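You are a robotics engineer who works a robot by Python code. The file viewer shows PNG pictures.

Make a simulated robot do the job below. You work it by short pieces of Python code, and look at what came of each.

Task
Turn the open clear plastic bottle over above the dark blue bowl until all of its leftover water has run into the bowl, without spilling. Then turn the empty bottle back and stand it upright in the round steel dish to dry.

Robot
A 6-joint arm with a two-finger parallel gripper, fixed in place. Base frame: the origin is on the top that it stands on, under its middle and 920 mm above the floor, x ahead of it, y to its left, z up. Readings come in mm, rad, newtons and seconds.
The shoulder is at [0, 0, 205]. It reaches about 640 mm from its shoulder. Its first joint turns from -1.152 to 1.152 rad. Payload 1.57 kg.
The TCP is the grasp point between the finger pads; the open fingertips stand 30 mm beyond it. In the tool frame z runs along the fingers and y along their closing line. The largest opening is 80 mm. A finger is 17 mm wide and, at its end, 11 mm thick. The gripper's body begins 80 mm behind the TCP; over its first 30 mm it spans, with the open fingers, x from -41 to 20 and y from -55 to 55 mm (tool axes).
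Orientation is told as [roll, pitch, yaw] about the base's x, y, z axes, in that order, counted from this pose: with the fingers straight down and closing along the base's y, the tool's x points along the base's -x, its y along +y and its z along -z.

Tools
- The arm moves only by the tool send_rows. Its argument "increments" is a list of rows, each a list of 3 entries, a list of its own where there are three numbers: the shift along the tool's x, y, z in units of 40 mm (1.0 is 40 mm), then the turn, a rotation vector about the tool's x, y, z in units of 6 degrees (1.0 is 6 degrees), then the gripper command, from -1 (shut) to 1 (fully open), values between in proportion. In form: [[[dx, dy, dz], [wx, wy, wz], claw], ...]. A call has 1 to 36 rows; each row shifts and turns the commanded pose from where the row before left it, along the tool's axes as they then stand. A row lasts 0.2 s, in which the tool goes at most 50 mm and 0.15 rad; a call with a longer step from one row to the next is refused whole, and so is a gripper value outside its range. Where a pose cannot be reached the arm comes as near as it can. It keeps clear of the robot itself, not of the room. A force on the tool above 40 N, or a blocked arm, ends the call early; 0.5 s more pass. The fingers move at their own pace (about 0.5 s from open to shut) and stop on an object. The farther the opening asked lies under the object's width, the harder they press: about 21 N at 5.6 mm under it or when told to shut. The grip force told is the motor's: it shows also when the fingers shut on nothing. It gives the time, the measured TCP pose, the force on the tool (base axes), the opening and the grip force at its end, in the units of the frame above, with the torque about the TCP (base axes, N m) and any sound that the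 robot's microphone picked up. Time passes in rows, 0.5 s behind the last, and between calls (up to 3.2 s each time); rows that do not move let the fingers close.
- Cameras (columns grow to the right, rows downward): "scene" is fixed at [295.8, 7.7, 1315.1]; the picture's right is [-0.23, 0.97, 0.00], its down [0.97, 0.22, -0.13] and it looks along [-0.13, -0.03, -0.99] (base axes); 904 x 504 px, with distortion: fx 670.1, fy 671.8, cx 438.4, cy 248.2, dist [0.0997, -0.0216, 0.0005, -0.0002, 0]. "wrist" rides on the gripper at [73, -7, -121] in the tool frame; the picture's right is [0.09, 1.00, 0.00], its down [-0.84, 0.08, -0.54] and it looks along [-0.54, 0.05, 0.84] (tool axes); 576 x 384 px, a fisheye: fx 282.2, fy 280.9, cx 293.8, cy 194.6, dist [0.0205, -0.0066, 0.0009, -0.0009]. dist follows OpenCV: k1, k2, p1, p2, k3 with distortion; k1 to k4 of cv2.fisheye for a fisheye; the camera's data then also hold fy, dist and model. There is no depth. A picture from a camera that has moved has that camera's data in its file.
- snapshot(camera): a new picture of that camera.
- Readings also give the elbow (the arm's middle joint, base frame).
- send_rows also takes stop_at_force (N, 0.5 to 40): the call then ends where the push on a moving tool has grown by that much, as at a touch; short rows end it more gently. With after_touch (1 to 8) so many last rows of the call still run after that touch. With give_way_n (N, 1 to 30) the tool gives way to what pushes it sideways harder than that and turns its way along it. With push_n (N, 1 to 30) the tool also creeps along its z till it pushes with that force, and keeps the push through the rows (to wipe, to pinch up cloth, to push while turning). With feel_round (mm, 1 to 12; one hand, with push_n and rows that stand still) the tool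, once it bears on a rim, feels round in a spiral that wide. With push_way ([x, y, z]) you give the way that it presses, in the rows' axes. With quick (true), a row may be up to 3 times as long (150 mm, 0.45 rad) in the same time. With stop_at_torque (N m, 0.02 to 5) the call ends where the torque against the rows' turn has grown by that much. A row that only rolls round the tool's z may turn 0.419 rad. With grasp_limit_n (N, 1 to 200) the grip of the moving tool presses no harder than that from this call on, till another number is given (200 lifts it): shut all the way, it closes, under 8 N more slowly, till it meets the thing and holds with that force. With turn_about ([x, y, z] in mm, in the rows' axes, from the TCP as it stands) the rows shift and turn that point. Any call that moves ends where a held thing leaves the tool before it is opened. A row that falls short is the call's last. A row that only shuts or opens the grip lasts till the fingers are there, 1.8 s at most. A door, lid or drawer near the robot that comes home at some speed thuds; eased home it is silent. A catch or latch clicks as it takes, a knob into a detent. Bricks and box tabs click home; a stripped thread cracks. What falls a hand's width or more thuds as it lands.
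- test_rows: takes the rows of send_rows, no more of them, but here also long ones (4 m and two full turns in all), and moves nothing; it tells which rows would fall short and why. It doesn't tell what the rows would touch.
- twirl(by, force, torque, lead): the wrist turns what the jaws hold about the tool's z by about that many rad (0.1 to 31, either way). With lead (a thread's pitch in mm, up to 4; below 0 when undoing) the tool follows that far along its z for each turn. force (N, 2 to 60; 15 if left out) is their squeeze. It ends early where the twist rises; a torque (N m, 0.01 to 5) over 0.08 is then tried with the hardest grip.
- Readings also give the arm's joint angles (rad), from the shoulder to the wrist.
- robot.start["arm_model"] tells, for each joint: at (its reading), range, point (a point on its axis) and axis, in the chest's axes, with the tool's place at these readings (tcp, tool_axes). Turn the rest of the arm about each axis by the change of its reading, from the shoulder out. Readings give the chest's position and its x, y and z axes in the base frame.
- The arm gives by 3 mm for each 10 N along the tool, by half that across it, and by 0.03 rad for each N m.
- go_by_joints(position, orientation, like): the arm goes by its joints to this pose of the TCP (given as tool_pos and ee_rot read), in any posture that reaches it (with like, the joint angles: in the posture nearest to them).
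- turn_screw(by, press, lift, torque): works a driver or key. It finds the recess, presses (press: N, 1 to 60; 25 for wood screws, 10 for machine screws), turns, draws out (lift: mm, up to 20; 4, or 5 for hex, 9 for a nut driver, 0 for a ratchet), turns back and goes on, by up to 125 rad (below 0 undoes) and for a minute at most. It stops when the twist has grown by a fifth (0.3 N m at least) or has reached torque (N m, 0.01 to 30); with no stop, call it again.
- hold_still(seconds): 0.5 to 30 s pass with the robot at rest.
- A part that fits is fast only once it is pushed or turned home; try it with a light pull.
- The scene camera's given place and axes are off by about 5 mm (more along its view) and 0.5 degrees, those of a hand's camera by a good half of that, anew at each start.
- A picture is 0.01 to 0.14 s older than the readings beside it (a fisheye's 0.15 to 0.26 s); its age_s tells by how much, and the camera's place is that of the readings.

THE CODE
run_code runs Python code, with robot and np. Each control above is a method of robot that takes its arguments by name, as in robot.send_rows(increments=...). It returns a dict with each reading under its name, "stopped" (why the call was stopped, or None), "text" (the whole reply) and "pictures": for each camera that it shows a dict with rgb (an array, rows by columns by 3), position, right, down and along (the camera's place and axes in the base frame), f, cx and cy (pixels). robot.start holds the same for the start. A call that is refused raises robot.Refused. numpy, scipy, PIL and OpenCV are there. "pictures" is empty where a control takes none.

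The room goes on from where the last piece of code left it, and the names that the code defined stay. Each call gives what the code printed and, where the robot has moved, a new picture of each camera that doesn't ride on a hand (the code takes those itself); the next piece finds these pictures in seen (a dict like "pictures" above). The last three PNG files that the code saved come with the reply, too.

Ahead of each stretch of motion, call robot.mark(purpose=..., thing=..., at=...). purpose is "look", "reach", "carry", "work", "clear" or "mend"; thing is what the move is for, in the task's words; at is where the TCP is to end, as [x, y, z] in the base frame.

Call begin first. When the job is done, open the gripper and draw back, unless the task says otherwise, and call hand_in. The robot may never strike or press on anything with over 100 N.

Request:
begin()

```text
The code runs in /workdir/runs/start0.
clock: 0.0
tool_pos: [229.0, -11.5, 299.8]
ee_rot: [0.001, 0.0, -0.001]
force: [-0.1, 0.2, 0.6]
moment: [-0.01, 0.0, 0.03]
opening: 80.2
grasp_force: 0.1
joint angles: [-0.126, 0.126, 0.0, 1.098, 0.0, 1.916, 0.126]
elbow: [51.0, 7.7, 428.4]
chest position: [-0.4, 0.4, 205.0]
chest axes: [[1.0, 0.0, 0.0], [0.0, 1.0, 0.0], [0.0, 0.0, 1.0]]
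at 0 s; pictures: scene
```

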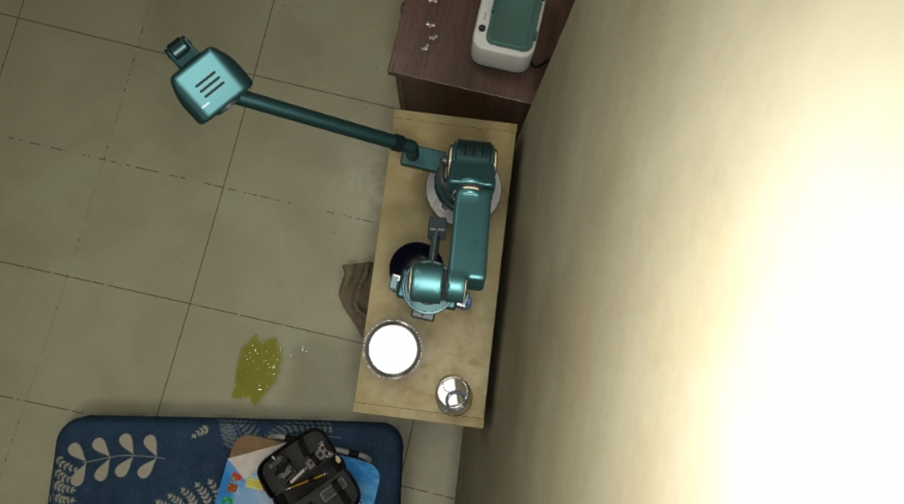

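```python
from PIL import Image
import cv2
print({k:v for k,v in robot.start.items() if k not in('pictures',)})
s=robot.snapshot(camera="scene"); w=robot.snapshot(camera="wrist")
S0=s['pictures']['scene']; W0=w['pictures']['wrist']
print({k:v for k,v in S0.items() if k!='rgb'}); print({k:v for k,v in W0.items() if k!='rgb'})
im=Image.fromarray(S0['rgb']).crop((330,190,550,450)).resize((1100,1300),Image.LANCZOS); im.save('s.png')
Image.fromarray(W0['rgb']).resize((1152,768),Image.LANCZOS).save('w.png')
```

```text
{'stopped': None, 'text': 'clock: 0.0\ntool_pos: [229.0, -11.5, 299.8]\nee_rot: [0.001, 0.0, -0.001]\nforce: [-0.1, 0.2, 0.6]\nmoment: [-0.01, 0.0, 0.03]\nopening: 80.2\ngrasp_force: 0.1\njoint angles: [-0.126, 0.126, 0.0, 1.098, 0.0, 1.916, 0.126]\nelbow: [51.0, 7.7, 428.4]\nchest position: [-0.4, 0.4, 205.0]\nchest axes: [[1.0, 0.0, 0.0], [0.0, 1.0, 0.0], [0.0, 0.0, 1.0]]', 'clock': 0.0, 'tool_pos': [229.0, -11.5, 299.8], 'ee_rot': [0.001, 0.0, -0.001], 'force': [-0.1, 0.2, 0.6], 'moment': [-0.01, 0.0, 0.03], 'opening': 80.2, 'grasp_force': 0.1, 'joint angles': [-0.126, 0.126, 0.0, 1.098, 0.0, 1.916, 0.126], 'elbow': [51.0, 7.7, 428.4], 'chest position': [-0.4, 0.4, 205.0], 'chest axes': [[1.0, 0.0, 0.0], [0.0, 1.0, 0.0], [0.0, 0.0, 1.0]], 'arm_model': {'at': [-0.12584, 0.12619, 0.0, 1.09711, 0.00052, 1.91672, 0.12584], 'range': [[-1.11701, 1.11701], [-1.46608, 2.05949], [0.0, 0.0], [0.03491, 2.56563], [-2.86234, 2.86234], [-2.00713, 2.00713], [-3.00197, 3.00197]], 'point': [[0.0, 0.0, -105.0], [0.0, 0.0, 0.0], [8.5, 1.1, 67.5], [51.4, 6.5, 222.1], [101.2, 12.8, 265.2], [228.8, -11.8, 309.9], [228.9, -11.7, 250.9]], 'axis': [[0.0, 0.0, -1.0], [-0.1256, 0.9921, 0.0], [0.0, 0.0, 0.0], [-0.1256, 0.9921, 0.0], [0.9328, 0.1181, 0.3405], [-0.1258, 0.9921, 0.0006],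 [0.0014, 0.0007, -1.0]], 'slides': [False, False, False, False, False, False, False], 'tcp': [229.1, -11.6, 95.9], 'tool_axes': [[-1.0, -0.0002, -0.0014], [-0.0002, 1.0, 0.0007], [0.0014, 0.0007, -1.0]]}}
{'position': array([ 295.8,    7.7, 1315.1]), 'right': array([-0.2252,  0.9743,  0.    ]), 'down': array([ 0.9659,  0.2232, -0.1314]), 'along': array([-0.1281, -0.0296, -0.9913]), 'f': 670.1, 'cx': 438.4, 'cy': 248.2, 'fy': 671.8, 'dist': array([ 0.0997, -0.0216,  0.0005, -0.0002,  0.    ]), 'model': 'radial', 'age_s': 0.018}
{'position': array([156.5, -17.2, 421. ]), 'right': array([-0.0925,  0.9957,  0.0013]), 'down': array([0.8364, 0.077 , 0.5427]), 'along': array([ 0.5403,  0.0513, -0.84  ]), 'f': 282.2, 'cx': 293.8, 'cy': 194.6, 'fy': 280.9, 'dist': array([ 0.0205, -0.0066,  0.0009, -0.0009]), 'model': 'fisheye', 'age_s': 0.153}
at 0 s; pictures: s.png, w.png
```

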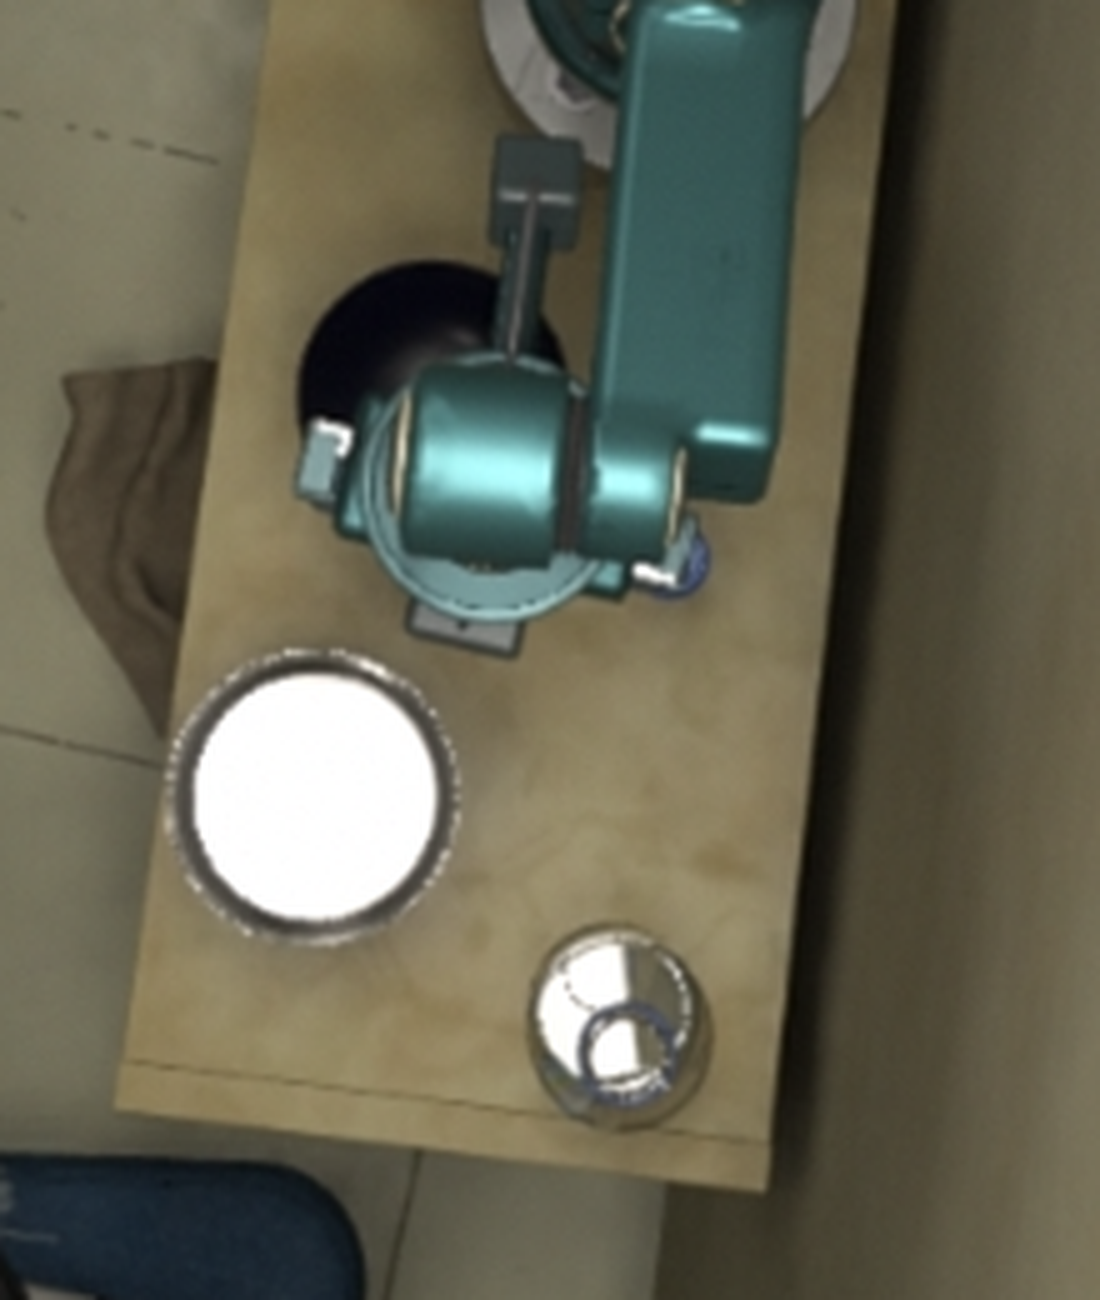

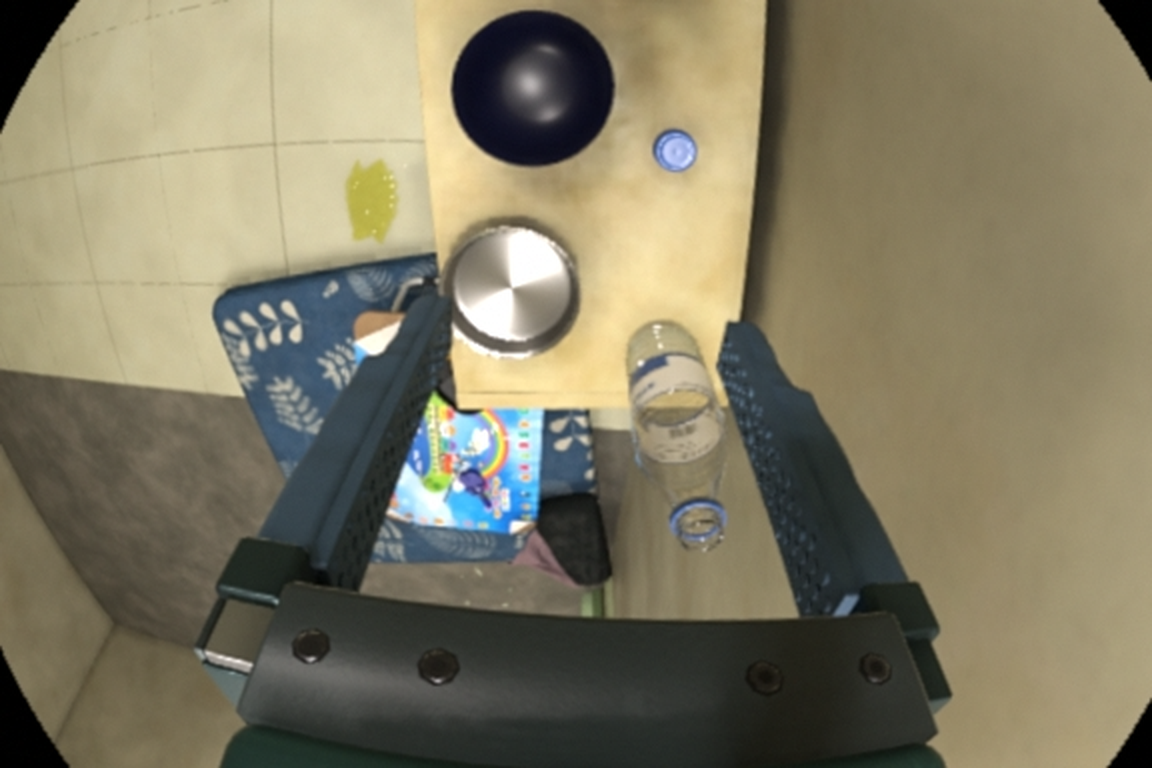

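```python
from scipy.spatial.transform import Rotation as Rot
def camR(c): return np.array([c['right'],c['down'],c['along']]).T
def Kof(c): return np.array([[c['f'],0,c['cx']],[0,c['fy'],c['cy']],[0,0,1.]])
def ray(c,u,v):
    p=np.array([[[u,v]]],float)
    if c['model']=='fisheye': q=cv2.fisheye.undistortPoints(p,Kof(c),np.array(c['dist']))
    else: q=cv2.undistortPoints(p,Kof(c),np.array(c['dist']))
    d=camR(c)@np.array([*q[0,0],1]); return d/np.linalg.norm(d)
def onz(c,u,v,z=0):
    d=ray(c,u,v); return c['position']+d*(z-c['position'][2])/d[2]
def proj(c,P):
    P=np.atleast_2d(np.array(P,float)); q=(P-c['position'])@camR(c)
    if c['model']=='fisheye':
        r=np.hypot(q[:,0],q[:,1]); th=np.arctan2(r,q[:,2]); k=c['dist']
        td=th*(1+k[0]*th**2+k[1]*th**4+k[2]*th**6+k[3]*th**8)
        return np.c_[c['cx']+c['f']*td*q[:,0]/r, c['cy']+c['fy']*td*q[:,1]/r]
    return cv2.projectPoints(q,np.zeros(3),np.zeros(3),Kof(c),np.array(c['dist']))[0][:,0]
def tri(obs):
    A=np.zeros((3,3));b=np.zeros(3)
    for c,u,v in obs:
        d=ray(c,u,v);M=np.eye(3)-np.outer(d,d);A+=M;b+=M@c['position']
    P=np.linalg.solve(A,b)
    return P,[np.linalg.norm(np.cross(P-c['position'],ray(c,u,v))) for c,u,v in obs]
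np.set_printoptions(precision=3,suppress=True,linewidth=150)
sc=lambda x,y:(330+(x+.5)/5-.5,190+(y+.5)/5-.5)
wc=lambda x,y:((x+.5)/2-.5,(y+.5)/2-.5)
print('corner L',tri([(S0,*sc(115,1107)),(W0,*wc(458,408))]), onz(S0,*sc(115,1107)),onz(W0,*wc(458,408)))
print('corner R',onz(S0,*sc(767,1191)), onz(S0,*sc(897,0)),onz(S0,*sc(270,0)),onz(W0,*wc(766,0)),onz(W0,*wc(742,310)))
print('dish',tri([(S0,*sc(314,797)),(W0,*wc(511,290))]))
print('ring',tri([(S0,*sc(628,1054)),(W0,*wc(698,520))]))
print('cap',tri([(S0,*sc(672,560)),(W0,*wc(675,150))]))
print('bowl',tri([(S0,*sc(433,395)),(W0,*wc(533,88))]))
def crop(c,box,k,name,pts=None):
    im=Image.fromarray(c['rgb']).crop(box).resize(((box[2]-box[0])*k,(box[3]-box[1])*k),Image.BICUBIC)
    a=np.array(im)
    if pts is not None:
        for P in pts:
            for u,v in proj(c,P):
                cv2.circle(a,(int(round((u+.5-box[0])*k-.5)),int(round((v+.5-box[1])*k-.5))),1,(255,0,0),-1)
    Image.fromarray(a).save(name)
crop(W0,(290,140,390,290),8,'b.png')
crop(W0,(200,0,370,190),6,'c.png')
```

```text
corner L (array([ 469.594, -117.483,  -16.594]), [np.float64(4.724191277121542), np.float64(4.724191277121548)]) [ 466.531 -120.513    0.   ] [ 458.41 -109.17    0.  ]
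corner R [440.964 128.153   0.   ] [-20.816  79.422   0.   ] [  35.619 -164.913    0.   ] [ 88.145 103.126   0.   ] [336.084 129.339   0.   ]
dish (array([337.931, -68.552,  -3.19 ]), [np.float64(5.789288732726182), np.float64(5.789288732726145)])
ring (array([385.804,  62.334, 197.126]), [np.float64(5.6826689910978), np.float64(5.68266899109776)])
cap (array([214.06 ,  45.636,  11.349]), [np.float64(6.178552867914806), np.float64(6.178552867914819)])
bowl (array([175.324, -60.448, -11.845]), [np.float64(5.440013655740461), np.float64(5.440013655740455)])
at 0 s; pictures: b.png, c.png
```

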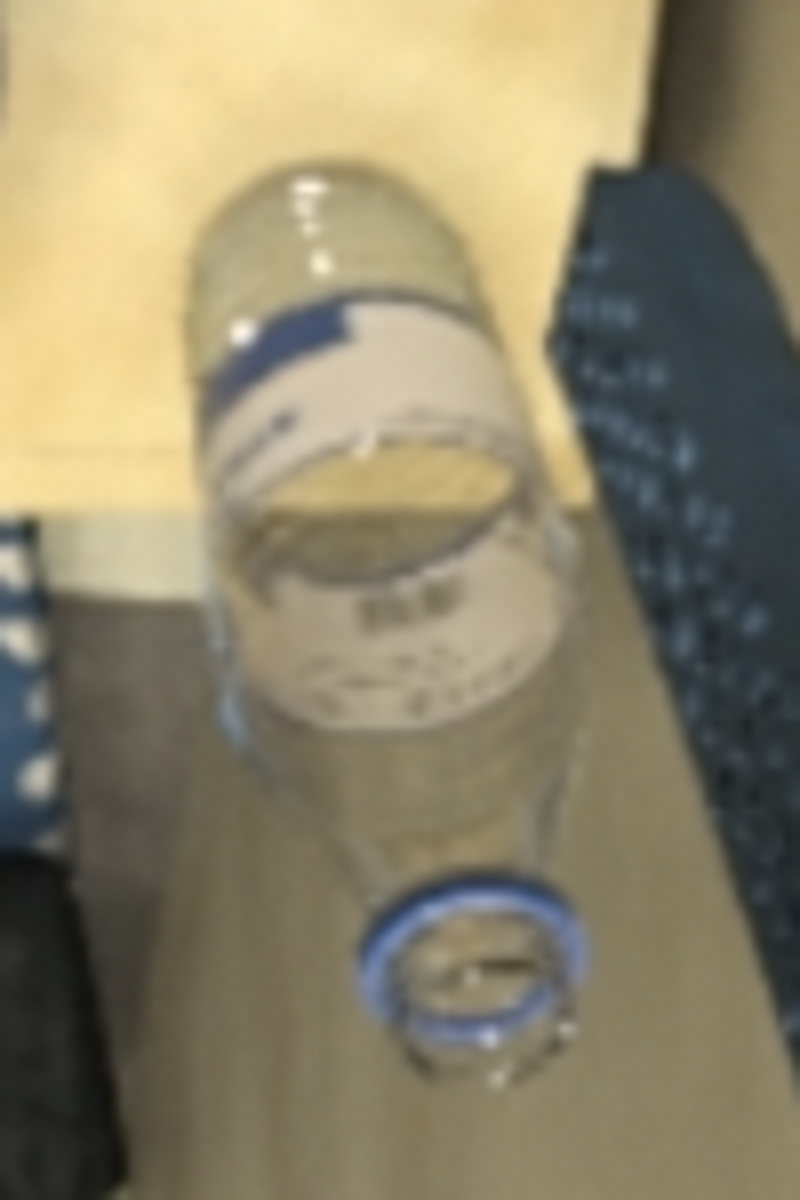

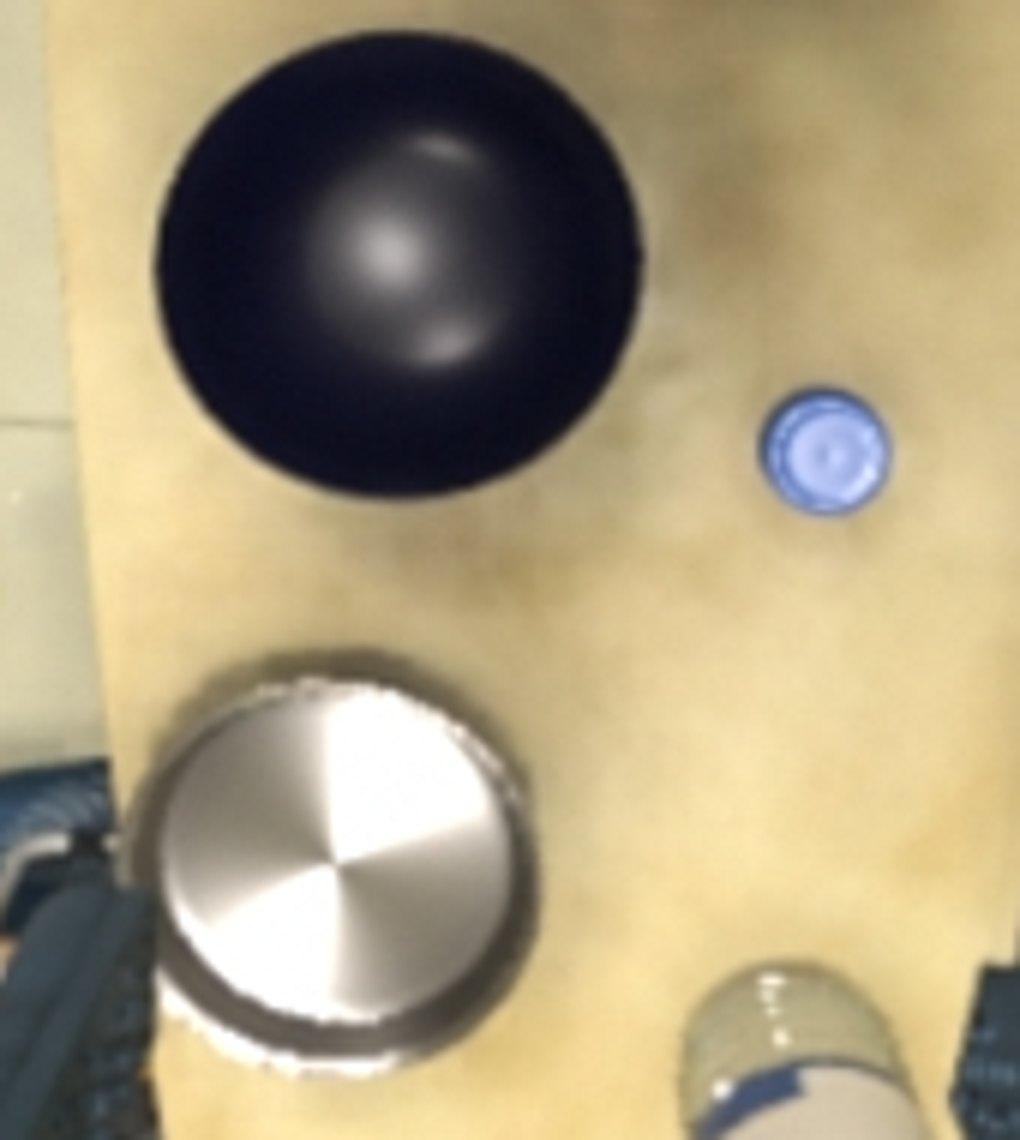

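```python
def avg(cam,n=8):
    ps=[robot.snapshot(camera=cam)['pictures'][cam] for i in range(n)]
    c=dict(ps[-1]); c['rgb']=np.clip(np.mean([p['rgb'].astype(float) for p in ps],0)+.5,0,255).astype(np.uint8); return c
S0=avg('scene',3);W0=avg('wrist',3)
print(robot.snapshot(camera='scene').get('clock'))
crop(S0,(380,100,540,260),7,'a.png')
crop(S0,(420,360,500,440),12,'b.png')
crop(S0,(140,20,560,260),3,'c.png')
print(proj(S0,[[0,0,0],[229,-11.5,299.8],[228.4,-11.4,515],[156.5,-17.2,421]]))
```

```text
None
[[467.944 190.765]
 [435.981 290.955]
 [435.534 278.157]
 [443.665 231.404]]
at 0 s; pictures: a.png, b.png, c.png
```

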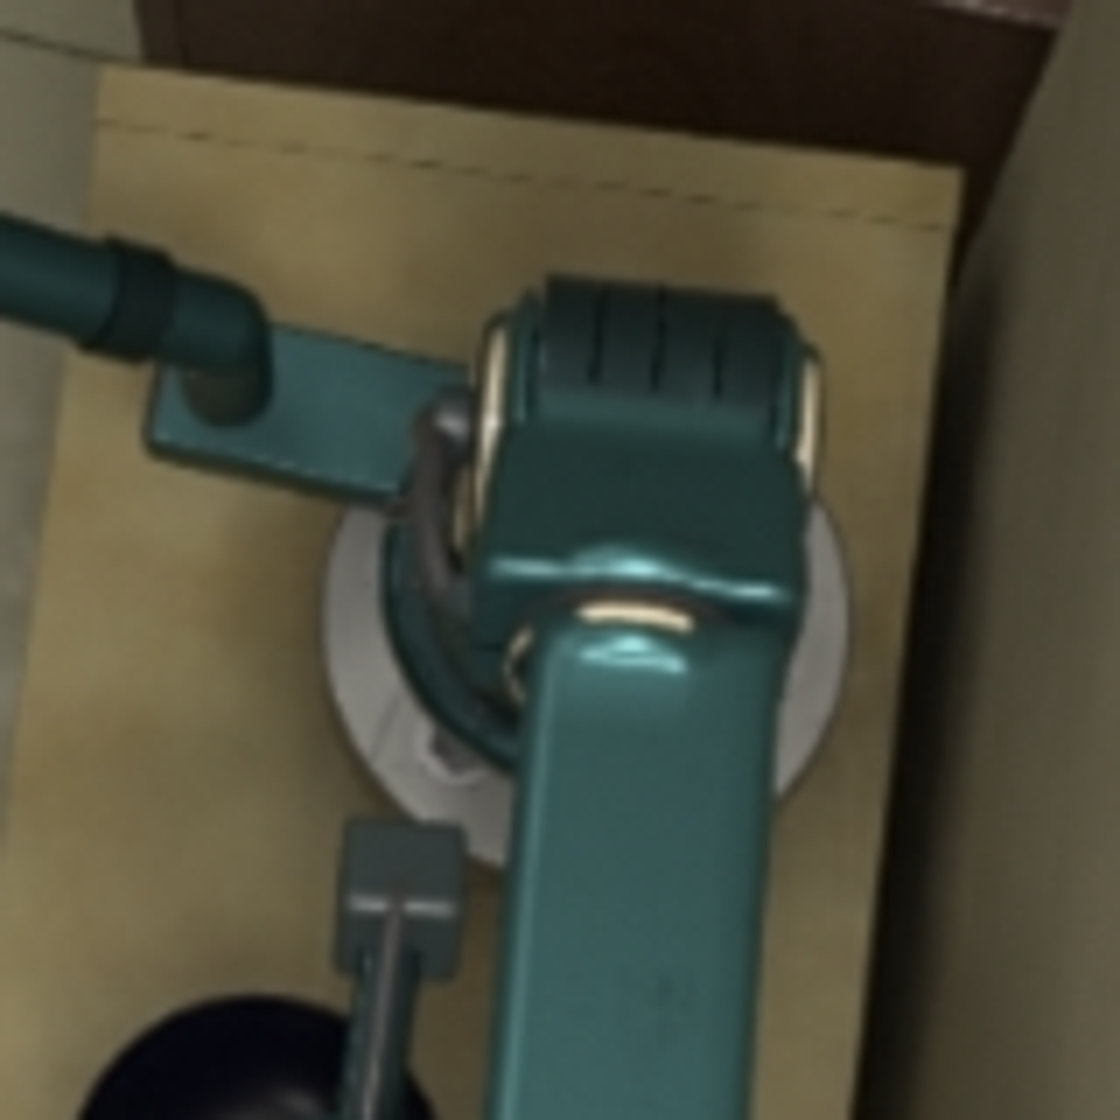

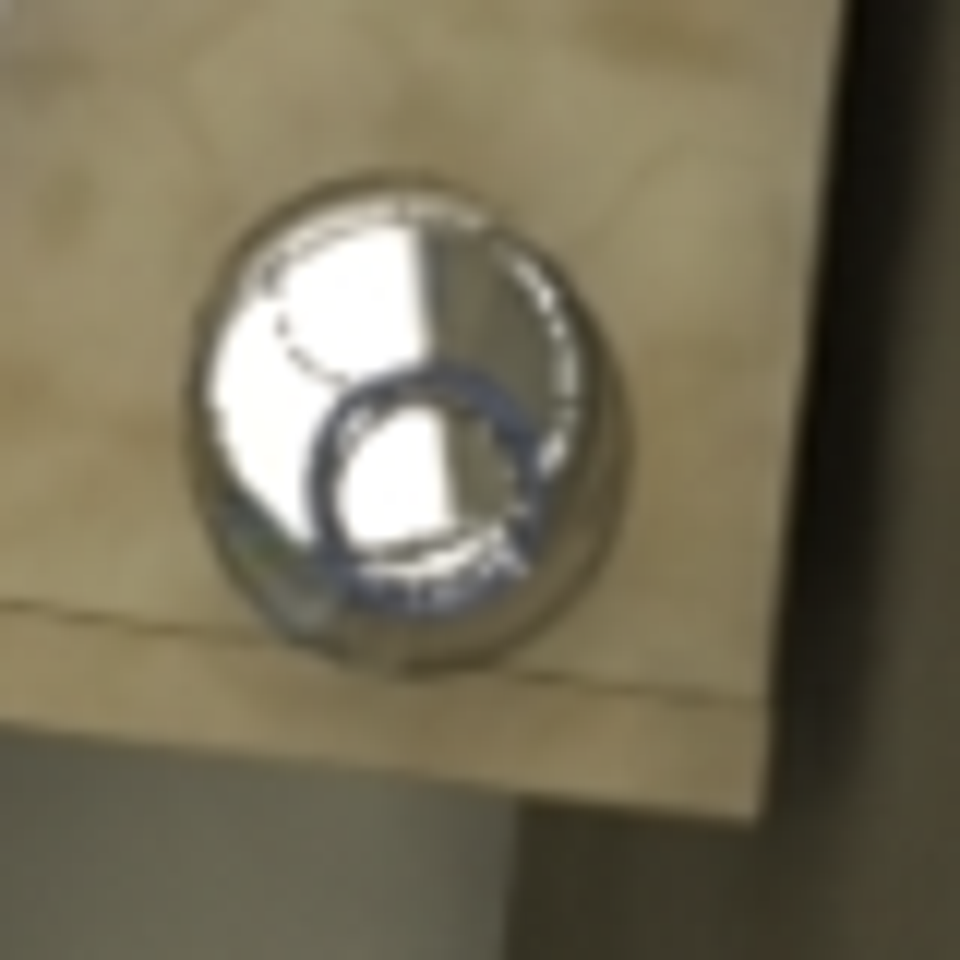

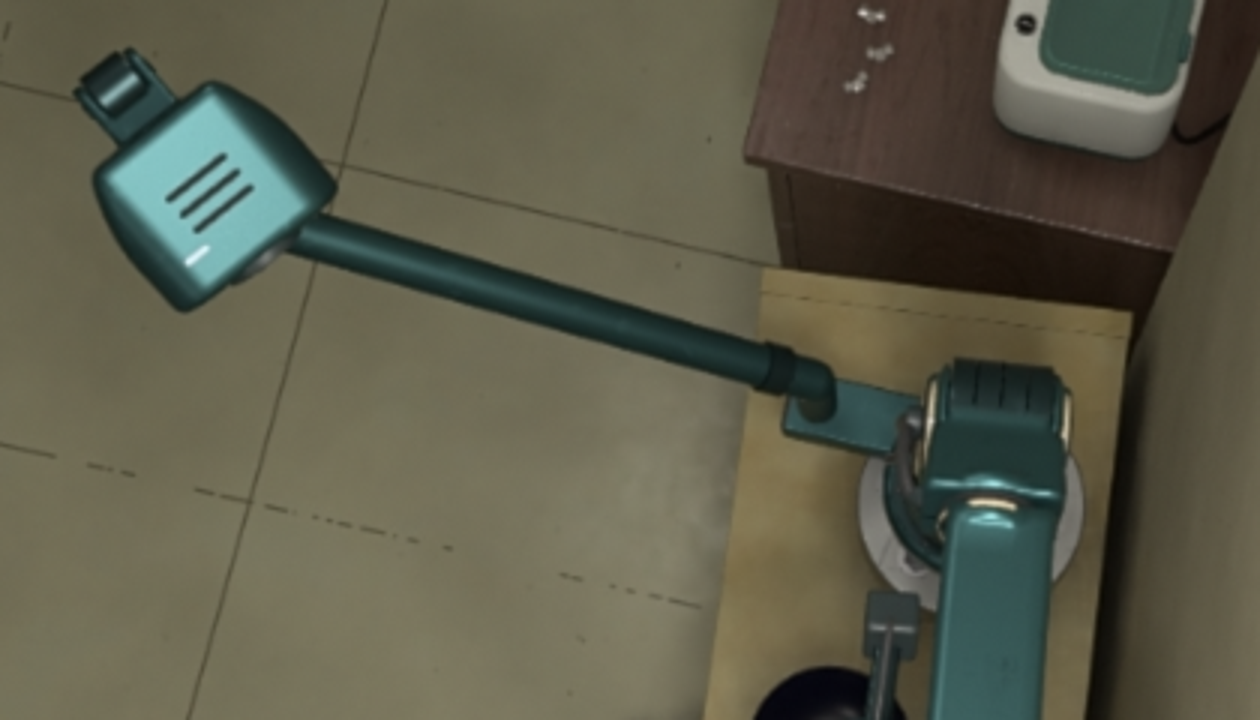

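```python
from scipy.optimize import least_squares
from scipy.ndimage import map_coordinates, gaussian_filter
def circ(x,y,z,r,n=90):
    t=np.linspace(0,2*np.pi,n,endpoint=False); return np.c_[x+r*np.cos(t),y+r*np.sin(t),np.full(n,z)]
def edges(c,u,v,r0,r1,angs,sign,ch=None):
    g=c['rgb'].astype(float); g=g.mean(2) if ch is None else g@np.array(ch,float)
    out=[]
    for a in np.radians(angs):
        r=np.arange(r0,r1,.1); p=map_coordinates(g,[v+r*np.sin(a),u+r*np.cos(a)],order=3)
        d=sign*np.gradient(gaussian_filter(p,4)); i=np.argmax(d); out.append((u+r[i]*np.cos(a),v+r[i]*np.sin(a)))
    return np.array(out)
def cp(box,k,pts): return (np.array(pts,float)+.5)/k-.5+np.array(box[:2])
obs=[] # (name, camkey, pts)
obs.append(('bowl','W0',edges(W0,266,43.5,33,44,range(0,360,15),1)))
obs.append(('bowl','S0',edges(S0,*sc(433,395),22,31,list(range(170,295,10))+[325,335],1)))
obs.append(('dishfloor','S0',edges(S0,*sc(314,797),20,27,range(0,360,20),-1)))
obs.append(('dishfloor','W0',cp((200,0),6,[(162,870),(175,935),(235,1000),(340,1025),(430,997),(490,935),(511,865),(495,790),(200,755)])))
obs.append(('dishrim','S0',cp((330,190),5,[(314,648),(460,797),(314,947),(166,797),(418,692),(418,902),(210,903),(210,692)])))
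obs.append(('dishrim','W0',cp((200,0),6,[(330,675),(541,880),(340,1078),(480,1015),(190,1025),(470,730),(128,860),(230,705)])))
obs.append(('base','S0',cp((380,100),7,[(322,620),(345,510),(350,735),(400,800),(490,865),(852,630),(820,505),(820,740),(780,795)])))
obs.append(('ring','S0',cp((420,360),12,[(430,365),(305,490),(430,620),(552,490),(342,402),(518,402),(345,580)])))
obs.append(('ring','W0',cp((290,140),8,[(358,975),(590,945),(470,877),(470,1043),(395,910),(555,895),(385,1022)])))
obs.append(('cap','W0',edges(W0,337,74.8,7,14,range(0,360,30),1,ch=(1,0,-1))))
obs.append(('cap','S0',cp((330,190),5,[(712,560),(702,587),(675,601),(655,596),(704,537)])))
obs.append(('labtop','W0',cp((290,140),8,[(400,437),(300,465),(235,525),(215,600),(260,700),(370,733),(480,708),(555,640),(575,580),(490,450)])))
obs.append(('labbot','W0',cp((290,140),8,[(370,288),(290,310),(230,362),(450,300),(490,335),(350,583),(430,568),(500,522),(285,572)])))
obs.append(('bot','W0',cp((290,140),8,[(320,160),(260,178),(210,228),(390,172),(440,212)])))
obs.append(('should','S0',cp((420,360),12,[(635,460),(570,618),(420,675),(270,620),(600,335)])))
pobs=[('cL','S0',sc(115,1107)),('cL','W0',wc(458,409)),('dc','W0',cp((200,0),6,[(337,865)])[0])]
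cams={'S0':S0,'W0':W0}
def adj(c,p):
    c=dict(c);R=camR(c);R2=R@Rot.from_rotvec(p[3:]).as_matrix()
    c['position']=c['position']+R@p[:3];c['right'],c['down'],c['along']=R2.T;return c
init=dict(bx=173,by=-57,bz=50,br=53,dx=336,dy=-63,dfr=48,drz=20,drr=57,baser=73,x=386,y=68,rz=197,rr=17,cx=214,cy=51,cz=13,cr=15,ltz=130,lbz=80,R=31,shz=145,botr=30,Lx=460,Ly=-110)
names=list(init)
def model(g):
    return dict(bowl=(g['bx'],g['by'],g['bz'],g['br']),dishfloor=(g['dx'],g['dy'],2,g['dfr']),dishrim=(g['dx'],g['dy'],g['drz'],g['drr']),base=(0,0,8,g['baser']),
      ring=(g['x'],g['y'],g['rz'],g['rr']),cap=(g['cx'],g['cy'],g['cz'],g['cr']),labtop=(g['x'],g['y'],g['ltz'],g['R']),labbot=(g['x'],g['y'],g['lbz'],g['R']),bot=(g['x'],g['y'],6,g['botr']),should=(g['x'],g['y'],g['shz'],g['R']))
def res(p):
    g=dict(zip(names,p[12:]));M=model(g);r=[]
    cc={k:adj(c,p[:6] if k[0]=='S' else p[6:12]) for k,c in cams.items()}
    for n,k,pts in obs:
        Q=proj(cc[k],circ(*M[n],n=180));T=np.roll(Q,-1,0)-np.roll(Q,1,0);T/=np.linalg.norm(T,axis=1)[:,None]
        i=np.argmin(((pts[:,None]-Q[None])**2).sum(2),1);d=pts-Q[i];e=d[:,0]*T[i,1]-d[:,1]*T[i,0]
        if n=='dishfloor' and k[0]=='S': e=e-e.mean()
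        r+=list(e/.5)
    PP=dict(cL=(g['Lx'],g['Ly'],0),dc=(g['dx'],g['dy'],2))
    for n,k,uv in pobs: r+=list((proj(cc[k],PP[n])[0]-uv)/.5)
    r+=list(p[:3]/[4,4,8])+list(p[3:6]/.007)+list(p[6:9]/2)+list(p[9:12]/.004)
    r+=[(g['cz']-13)/3,(g['botr']-g['R']+1)/1,(g['shz']-150)/15]
    return np.array(r)
p0=np.r_[np.zeros(12),list(init.values())]
f=least_squares(res,p0,loss='soft_l1',x_scale='jac')
sd=np.sqrt(np.diag(np.linalg.inv(f.jac.T@f.jac)))
print(f.x[:6],f.x[6:12],np.std(f.fun))
G=dict(zip(names,f.x[12:]))
for n,v,s_ in zip(names,f.x[12:],sd[12:]): print(n,round(v,1),'+-',round(s_,1))
PS,PW=f.x[:6],f.x[6:12]
Sc,Wc=adj(S0,PS),adj(W0,PW)
crop(Wc,(200,0,390,290),4,'a.png',[circ(*m) for m in model(G).values()])
crop(Sc,(340,140,520,440),4,'b.png',[circ(*m) for m in model(G).values()])
print('table R edge',onz(Sc,*sc(767,1191)),onz(Sc,*cp((380,100),7,[(965,168)])[0]))
print('wall at floor',onz(Sc,*cp((420,360),12,[(520,800)])[0],-920),onz(Sc,456,503,-920))
```

```text
[ 0.31  -3.162  0.073 -0.005  0.008 -0.005] [-0.381  2.874  4.931 -0.002 -0.     0.001] 0.9599801354920543
bx 180.6 +- 1.3
by -51.5 +- 1.1
bz 34.3 +- 5.5
br 53.2 +- 0.8
dx 338.4 +- 2.0
dy -62.0 +- 1.6
dfr 47.6 +- 0.5
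drz 18.2 +- 2.4
drr 55.9 +- 0.5
baser 74.9 +- 0.6
x 388.0 +- 2.3
y 67.2 +- 1.7
rz 197.0 +- 2.0
rr 16.8 +- 0.2
cx 217.7 +- 1.5
cy 51.9 +- 1.3
cz 4.0 +- 4.2
cr 15.8 +- 0.3
ltz 107.7 +- 2.0
lbz 60.8 +- 2.2
R 32.5 +- 0.4
shz 129.5 +- 8.4
botr 32.4 +- 1.0
Lx 467.0 +- 3.3
Ly -108.7 +- 2.2
table R edge [441.869 140.503   0.   ] [-155.869   76.681    0.   ]
wall at floor [ 556.392  169.302 -920.   ] [ 788.376  199.925 -920.   ]
at 0 s; pictures: a.png, b.png
```

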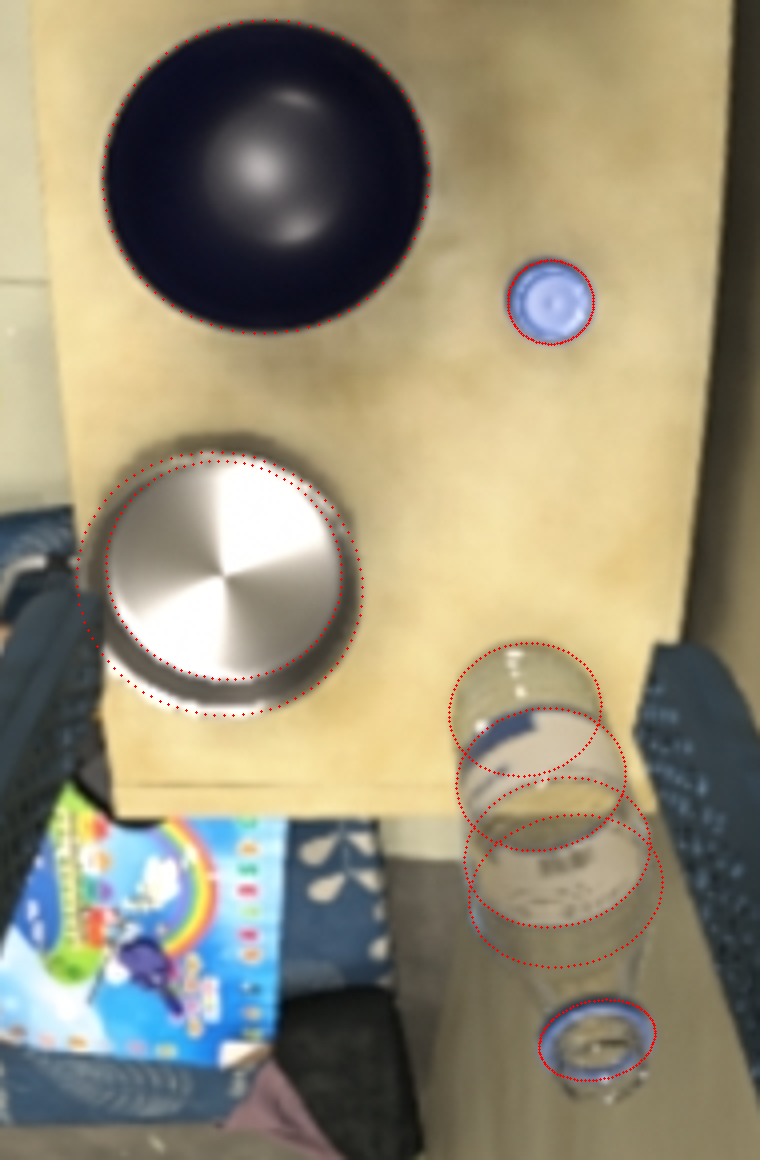

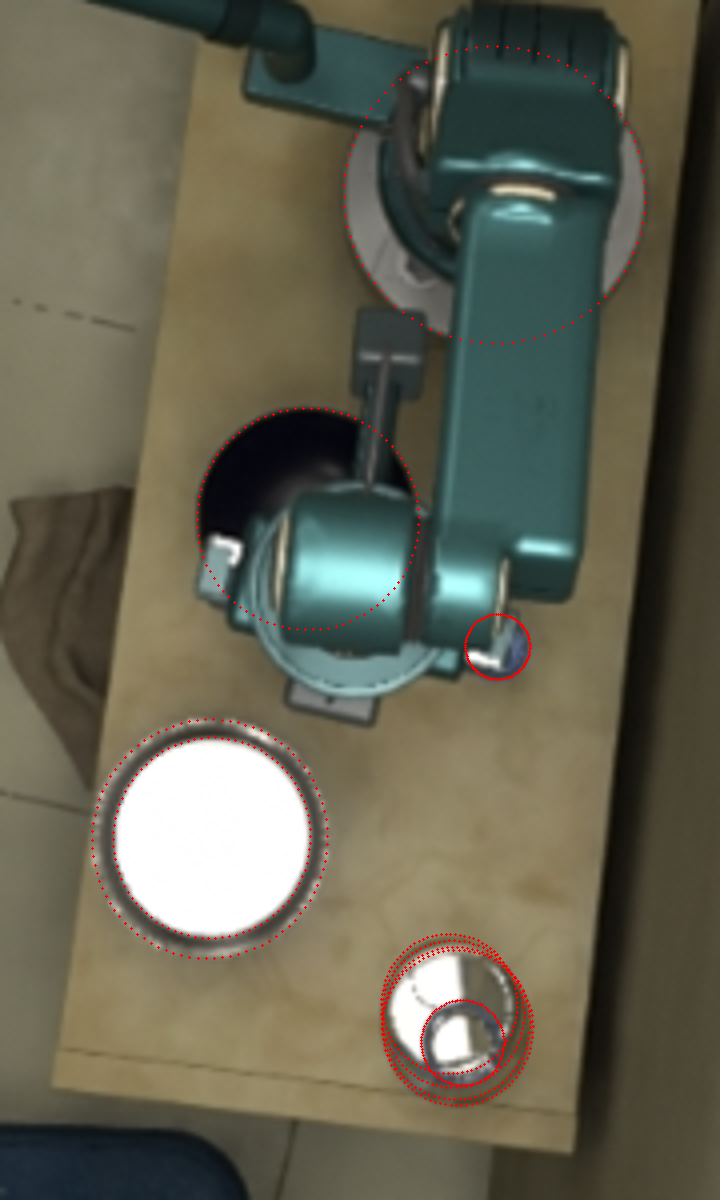

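```python
AM=robot.start['arm_model'];IDX=[0,1,3,4,5,6]
QA=np.array(AM['at'])[IDX];RG=np.array(AM['range'])[IDX];PT=np.array(AM['point'])[IDX]+[0,0,205];AX=np.array(AM['axis'])[IDX];AX/=np.linalg.norm(AX,axis=1)[:,None]
T0=np.array(AM['tcp'])+[0,0,205];R0=np.array(AM['tool_axes']).T
RD=np.diag([-1.,1,-1])
def rv(a,t):
    K=np.array([[0,-a[2],a[1]],[a[2],0,-a[0]],[-a[1],a[0],0]]);return np.eye(3)+np.sin(t)*K+(1-np.cos(t))*K@K
def fk(q,full=False):
    R=np.eye(3);t=np.zeros(3);ps=[];ax=[]
    for i in range(6):
        ps.append(R@PT[i]+t);ax.append(R@AX[i])
        Ri=rv(AX[i],q[i]-QA[i]);t=t+R@(PT[i]-Ri@PT[i]);R=R@Ri
    return (R@T0+t,R@R0,np.array(ps),np.array(ax)) if full else (R@T0+t,R@R0)
def ik(p,R,q0,it=60):
    q=np.array(q0,float)
    for k in range(it):
        P,Rr,ps,ax=fk(q,True);e=np.r_[(p-P)/200,Rot.from_matrix(R@Rr.T).as_rotvec()]
        if np.linalg.norm(e)<1e-4:break
        J=np.r_[np.cross(ax,P-ps).T/200,ax.T];d=np.linalg.solve(J.T@J+1e-4*np.eye(6),J.T@e);q+=d*min(1,.4/np.abs(d).max())
    return q,np.linalg.norm(e)
def margin(q): return np.minimum(q-RG[:,0],RG[:,1]-q)
def allik(p,R):
    out=[]
    for q4 in(-2,-.8,.8,2):
      for q5 in(-1.3,1.3):
        q,e=ik(p,R,[0.4,.8,1.6,q4,q5,0]);q=(q+np.pi)%(2*np.pi)-np.pi
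        if e<1e-3 and margin(q)[:3].min()>-.3 and not any(np.abs(q-o).max()<.02 for o in out):out.append(q)
    return out
def Rgrasp(head,pitch,camtop=True):
    h,a=np.radians([head,pitch]);z=np.array([np.cos(h)*np.cos(a),np.sin(h)*np.cos(a),-np.sin(a)])
    x=np.array([np.cos(h)*np.sin(a),np.sin(h)*np.sin(a),np.cos(a)])*(1 if camtop else -1);return np.c_[x,np.cross(z,x),z]
def pose(r): return np.array(r['tool_pos']),Rot.from_euler('xyz',r['ee_rot']).as_matrix()@RD
print(np.degrees(RG))
for top in(True,False):
  for h in(10,25,40,55,70,85):
    for a in(0,12):
        print(top,h,a,[(np.degrees(q).round().tolist(),round(np.degrees(margin(q).min()))) for q in allik(np.array([388,67,95.]),Rgrasp(h,a,top))])
print('dish')
for top in(True,False):
  for h in(-10,10,25,40,55,70,85):
        print(top,h,[(np.degrees(q).round().tolist(),round(np.degrees(margin(q).min()))) for q in allik(np.array([338,-62,97.]),Rgrasp(h,0,top))])
```

```text
[[ -64.   64.]
 [ -84.  118.]
 [   2.  147.]
 [-164.  164.]
 [-115.  115.]
 [-172.  172.]]
True 10 0 [([-22.0, 64.0, 132.0, 13.0, -105.0, -177.0], -5), ([3.0, 64.0, 132.0, 166.0, 105.0, -4.0], -2)]
True 10 12 [([-22.0, 50.0, 137.0, 12.0, -85.0, -179.0], -7), ([3.0, 50.0, 137.0, 167.0, 85.0, -2.0], -3)]
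True 25 0 [([-4.0, 62.0, 135.0, -22.0, -106.0, 174.0], -2), ([16.0, 63.0, 122.0, 139.0, 94.0, -3.0], 21)]
True 25 12 [([-5.0, 49.0, 139.0, -20.0, -86.0, 177.0], -5), ([15.0, 50.0, 127.0, 139.0, 76.0, 2.0], 20)]
True 40 0 [([11.0, 61.0, 128.0, -52.0, -96.0, 173.0], -1), ([22.0, 63.0, 107.0, 118.0, 85.0, 9.0], 30)]
True 40 12 [([10.0, 50.0, 132.0, -50.0, -79.0, 179.0], -7), ([21.0, 51.0, 111.0, 115.0, 70.0, 16.0], 36)]
True 55 0 [([20.0, 64.0, 113.0, -75.0, -89.0, -177.0], -5), ([24.0, 66.0, 88.0, 100.0, 85.0, 25.0], 30)]
True 55 12 [([19.0, 54.0, 118.0, -76.0, -76.0, -171.0], 1), ([22.0, 56.0, 93.0, 95.0, 73.0, 32.0], 42)]
True 70 0 [([23.0, 70.0, 91.0, -93.0, -91.0, -162.0], 10), ([23.0, 73.0, 64.0, 88.0, 92.0, 43.0], 23)]
True 70 12 [([23.0, 61.0, 97.0, -98.0, -80.0, -157.0], 15), ([21.0, 64.0, 70.0, 80.0, 83.0, 47.0], 32)]
True 85 0 [([23.0, 83.0, 58.0, -104.0, -101.0, -143.0], 14), ([21.0, 88.0, 26.0, 83.0, 105.0, 65.0], 10), ([22.0, 116.0, -10.0, -95.0, -106.0, -106.0], -12)]
True 85 12 [([23.0, 73.0, 66.0, -111.0, -92.0, -142.0], 23), ([19.0, 77.0, 38.0, 73.0, 98.0, 63.0], 17)]
False 10 0 [([-22.0, 64.0, 132.0, 13.0, -105.0, 3.0], 10), ([3.0, 64.0, 132.0, 166.0, 105.0, 176.0], -4)]
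False 10 12 [([-22.0, 50.0, 137.0, 12.0, -85.0, 1.0], 10), ([3.0, 50.0, 137.0, 167.0, 85.0, 178.0], -6)]
False 25 0 [([-4.0, 62.0, 135.0, -22.0, -106.0, -6.0], 9), ([16.0, 63.0, 122.0, 139.0, 94.0, 177.0], -5)]
False 25 12 [([-5.0, 49.0, 139.0, -20.0, -86.0, -3.0], 8), ([15.0, 50.0, 127.0, 139.0, 76.0, -178.0], -6)]
False 40 0 [([11.0, 61.0, 128.0, -52.0, -96.0, -7.0], 19), ([22.0, 63.0, 107.0, 118.0, 85.0, -171.0], 1)]
False 40 12 [([10.0, 50.0, 132.0, -50.0, -79.0, -1.0], 15), ([21.0, 51.0, 111.0, 115.0, 70.0, -164.0], 8)]
False 55 0 [([20.0, 64.0, 113.0, -75.0, -89.0, 3.0], 26), ([24.0, 66.0, 88.0, 100.0, 85.0, -155.0], 17)]
False 55 12 [([19.0, 54.0, 118.0, -76.0, -76.0, 9.0], 29), ([22.0, 56.0, 93.0, 95.0, 73.0, -148.0], 24)]
False 70 0 [([23.0, 70.0, 91.0, -93.0, -91.0, 18.0], 24), ([23.0, 73.0, 64.0, 88.0, 92.0, -137.0], 23)]
False 70 12 [([23.0, 61.0, 97.0, -98.0, -80.0, 23.0], 35), ([21.0, 64.0, 70.0, 80.0, 83.0, -133.0], 32)]
False 85 0 [([23.0, 83.0, 58.0, -104.0, -101.0, 37.0], 14), ([21.0, 88.0, 26.0, 83.0, 105.0, -115.0], 10), ([22.0, 116.0, -10.0, -95.0, -106.0, 74.0], -12)]
False 85 12 [([23.0, 73.0, 66.0, -111.0, -92.0, 38.0], 23), ([19.0, 77.0, 38.0, 73.0, 98.0, -117.0], 17)]
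dish
True -10 [([-6.0, 69.0, 144.0, 19.0, -121.0, -170.0], -6), ([28.0, 69.0, 144.0, 159.0, 121.0, -11.0], -6)]
True 10 [([27.0, 62.0, 148.0, -41.0, -114.0, 161.0], -1), ([46.0, 64.0, 129.0, 123.0, 97.0, -11.0], 18)]
True 25 [([43.0, 60.0, 137.0, -68.0, -96.0, 164.0], 8), ([50.0, 62.0, 114.0, 105.0, 89.0, 4.0], 14)]
True 40 [([49.0, 61.0, 121.0, -89.0, -90.0, 177.0], -5), ([49.0, 64.0, 96.0, 91.0, 90.0, 20.0], 15)]
True 55 [([50.0, 67.0, 101.0, -104.0, -93.0, -168.0], 4), ([47.0, 69.0, 75.0, 81.0, 97.0, 35.0], 17)]
True 70 [([47.0, 76.0, 74.0, -114.0, -103.0, -154.0], 12), ([43.0, 79.0, 47.0, 76.0, 109.0, 51.0], 6)]
True 85 []
False -10 [([-6.0, 69.0, 144.0, 19.0, -121.0, 10.0], -6), ([28.0, 69.0, 144.0, 159.0, 121.0, 169.0], -6)]
False 10 [([27.0, 62.0, 148.0, -41.0, -114.0, -19.0], -1), ([46.0, 64.0, 129.0, 123.0, 97.0, 169.0], 3)]
False 25 [([43.0, 60.0, 137.0, -68.0, -96.0, -16.0], 10), ([50.0, 62.0, 114.0, 105.0, 89.0, -176.0], -4)]
False 40 [([49.0, 61.0, 121.0, -89.0, -90.0, -3.0], 15), ([49.0, 64.0, 96.0, 91.0, 90.0, -160.0], 12)]
False 55 [([50.0, 67.0, 101.0, -104.0, -93.0, 12.0], 14), ([47.0, 69.0, 75.0, 81.0, 97.0, -145.0], 17)]
False 70 [([47.0, 76.0, 74.0, -114.0, -103.0, 26.0], 12), ([43.0, 79.0, 47.0, 76.0, 109.0, -129.0], 6)]
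False 85 []
at 0 s; pictures: none, as the robot has not moved
```

```python
BOWL=np.array([180,-52.]);H=213
def Rb(psi,th,tw):
    # bottle frame (x=bottle up axis, z= tool z for zero pitch); psi = heading of the tool when tw=0; th= roll; tw= twist about bottle axis
    return Rgrasp(psi,0)@rv([0,0,1],-np.radians(th))@rv([1,0,0],np.radians(tw))
def pourpose(psi,th,tw,mouth,gz=90,al=0):
    B=Rb(psi,th,tw);return np.array(mouth)-B[:,0]*(H-gz),B@rv([0,1,0],-np.radians(al))
print(np.allclose(pourpose(50,0,0,[0,0,0],al=10)[1],Rgrasp(50,10)), Rb(90,90,20)[:,2])
for th,mz in((70,125),(90,100),(110,90),(130,85),(150,85),(160,85),(170,85),(180,85)):
    L=[]
    for psi in range(40,131,10):
        for tw in range(-60,31,10):
            p,R=pourpose(psi,th,tw,[*BOWL,mz]);q,e=ik(p,R,np.radians([50,60,90,80,100,30-th]))
            if e<1e-3:L.append((round(np.degrees(margin(q).min()),1),psi,tw,np.degrees(q).round().tolist()))
    L.sort(reverse=True);print(th,L[:2],'\n    tw0',[l for l in L if l[2]==0][:2])
```

```text
True [ 0.     0.94  -0.342]
70 [(np.float64(15.3), 60, 30, [49.0, 59.0, 65.0, 50.0, 95.0, -22.0]), (np.float64(13.3), 70, 30, [43.0, 64.0, 55.0, 48.0, 102.0, -20.0])] 
    tw0 [(np.float64(6.8), 60, 0, [57.0, 76.0, 63.0, 69.0, 107.0, -32.0]), (np.float64(2.1), 70, 0, [51.0, 80.0, 51.0, 68.0, 113.0, -26.0])]
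90 [(np.float64(18.9), 70, 30, [45.0, 54.0, 69.0, 52.0, 92.0, -41.0]), (np.float64(17.3), 80, 30, [40.0, 58.0, 61.0, 50.0, 98.0, -40.0])] 
    tw0 [(np.float64(6.7), 60, 0, [57.0, 73.0, 63.0, 70.0, 108.0, -49.0]), (np.float64(1.3), 70, 0, [51.0, 78.0, 51.0, 70.0, 114.0, -43.0])]
110 [(np.float64(20.3), 80, 30, [44.0, 46.0, 78.0, 55.0, 91.0, -62.0]), (np.float64(18.2), 90, 30, [38.0, 49.0, 71.0, 52.0, 97.0, -62.0])] 
    tw0 [(np.float64(6.1), 60, 0, [57.0, 65.0, 70.0, 70.0, 109.0, -68.0]), (np.float64(0.9), 70, 0, [51.0, 69.0, 59.0, 69.0, 114.0, -63.0])]
130 [(np.float64(18.9), 90, 30, [45.0, 39.0, 86.0, 57.0, 95.0, -86.0]), (np.float64(14.3), 100, 30, [40.0, 43.0, 79.0, 55.0, 101.0, -85.0])] 
    tw0 [(np.float64(5.2), 60, 0, [59.0, 56.0, 81.0, 68.0, 109.0, -90.0]), (np.float64(0.5), 70, 0, [53.0, 59.0, 71.0, 67.0, 114.0, -85.0])]
150 [(np.float64(10.4), 100, 30, [49.0, 37.0, 91.0, 58.0, 105.0, -110.0]), (np.float64(10.1), 90, 30, [54.0, 33.0, 99.0, 61.0, 99.0, -111.0])] 
    tw0 [(np.float64(2.5), 60, 0, [62.0, 46.0, 93.0, 65.0, 110.0, -113.0]), (np.float64(-0.1), 70, 0, [56.0, 50.0, 84.0, 64.0, 115.0, -110.0])]
160 [(np.float64(7.3), 100, 30, [53.0, 36.0, 96.0, 58.0, 108.0, -123.0]), (np.float64(5.3), 90, 30, [59.0, 32.0, 104.0, 61.0, 103.0, -125.0])] 
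    tw0 [(np.float64(0.7), 60, 0, [63.0, 42.0, 99.0, 63.0, 110.0, -126.0]), (np.float64(-0.2), 70, 0, [58.0, 45.0, 90.0, 61.0, 115.0, -122.0])]
170 [(np.float64(3.8), 100, 30, [58.0, 37.0, 100.0, 57.0, 111.0, -136.0]), (np.float64(2.6), 90, 20, [59.0, 39.0, 99.0, 57.0, 112.0, -136.0])] 
    tw0 [(np.float64(-0.1), 70, 0, [60.0, 42.0, 97.0, 58.0, 115.0, -136.0]), (np.float64(-1.4), 60, 0, [65.0, 38.0, 106.0, 60.0, 110.0, -139.0])]
180 [(np.float64(0.5), 100, 30, [62.0, 39.0, 103.0, 54.0, 115.0, -150.0]), (np.float64(0.5), 90, 20, [62.0, 39.0, 103.0, 54.0, 115.0, -150.0])] 
    tw0 [(np.float64(0.5), 70, 0, [62.0, 39.0, 103.0, 54.0, 115.0, -150.0]), (np.float64(-3.8), 60, 0, [68.0, 36.0, 112.0, 57.0, 109.0, -153.0])]
at 0 s; pictures: none, as the robot has not moved
```

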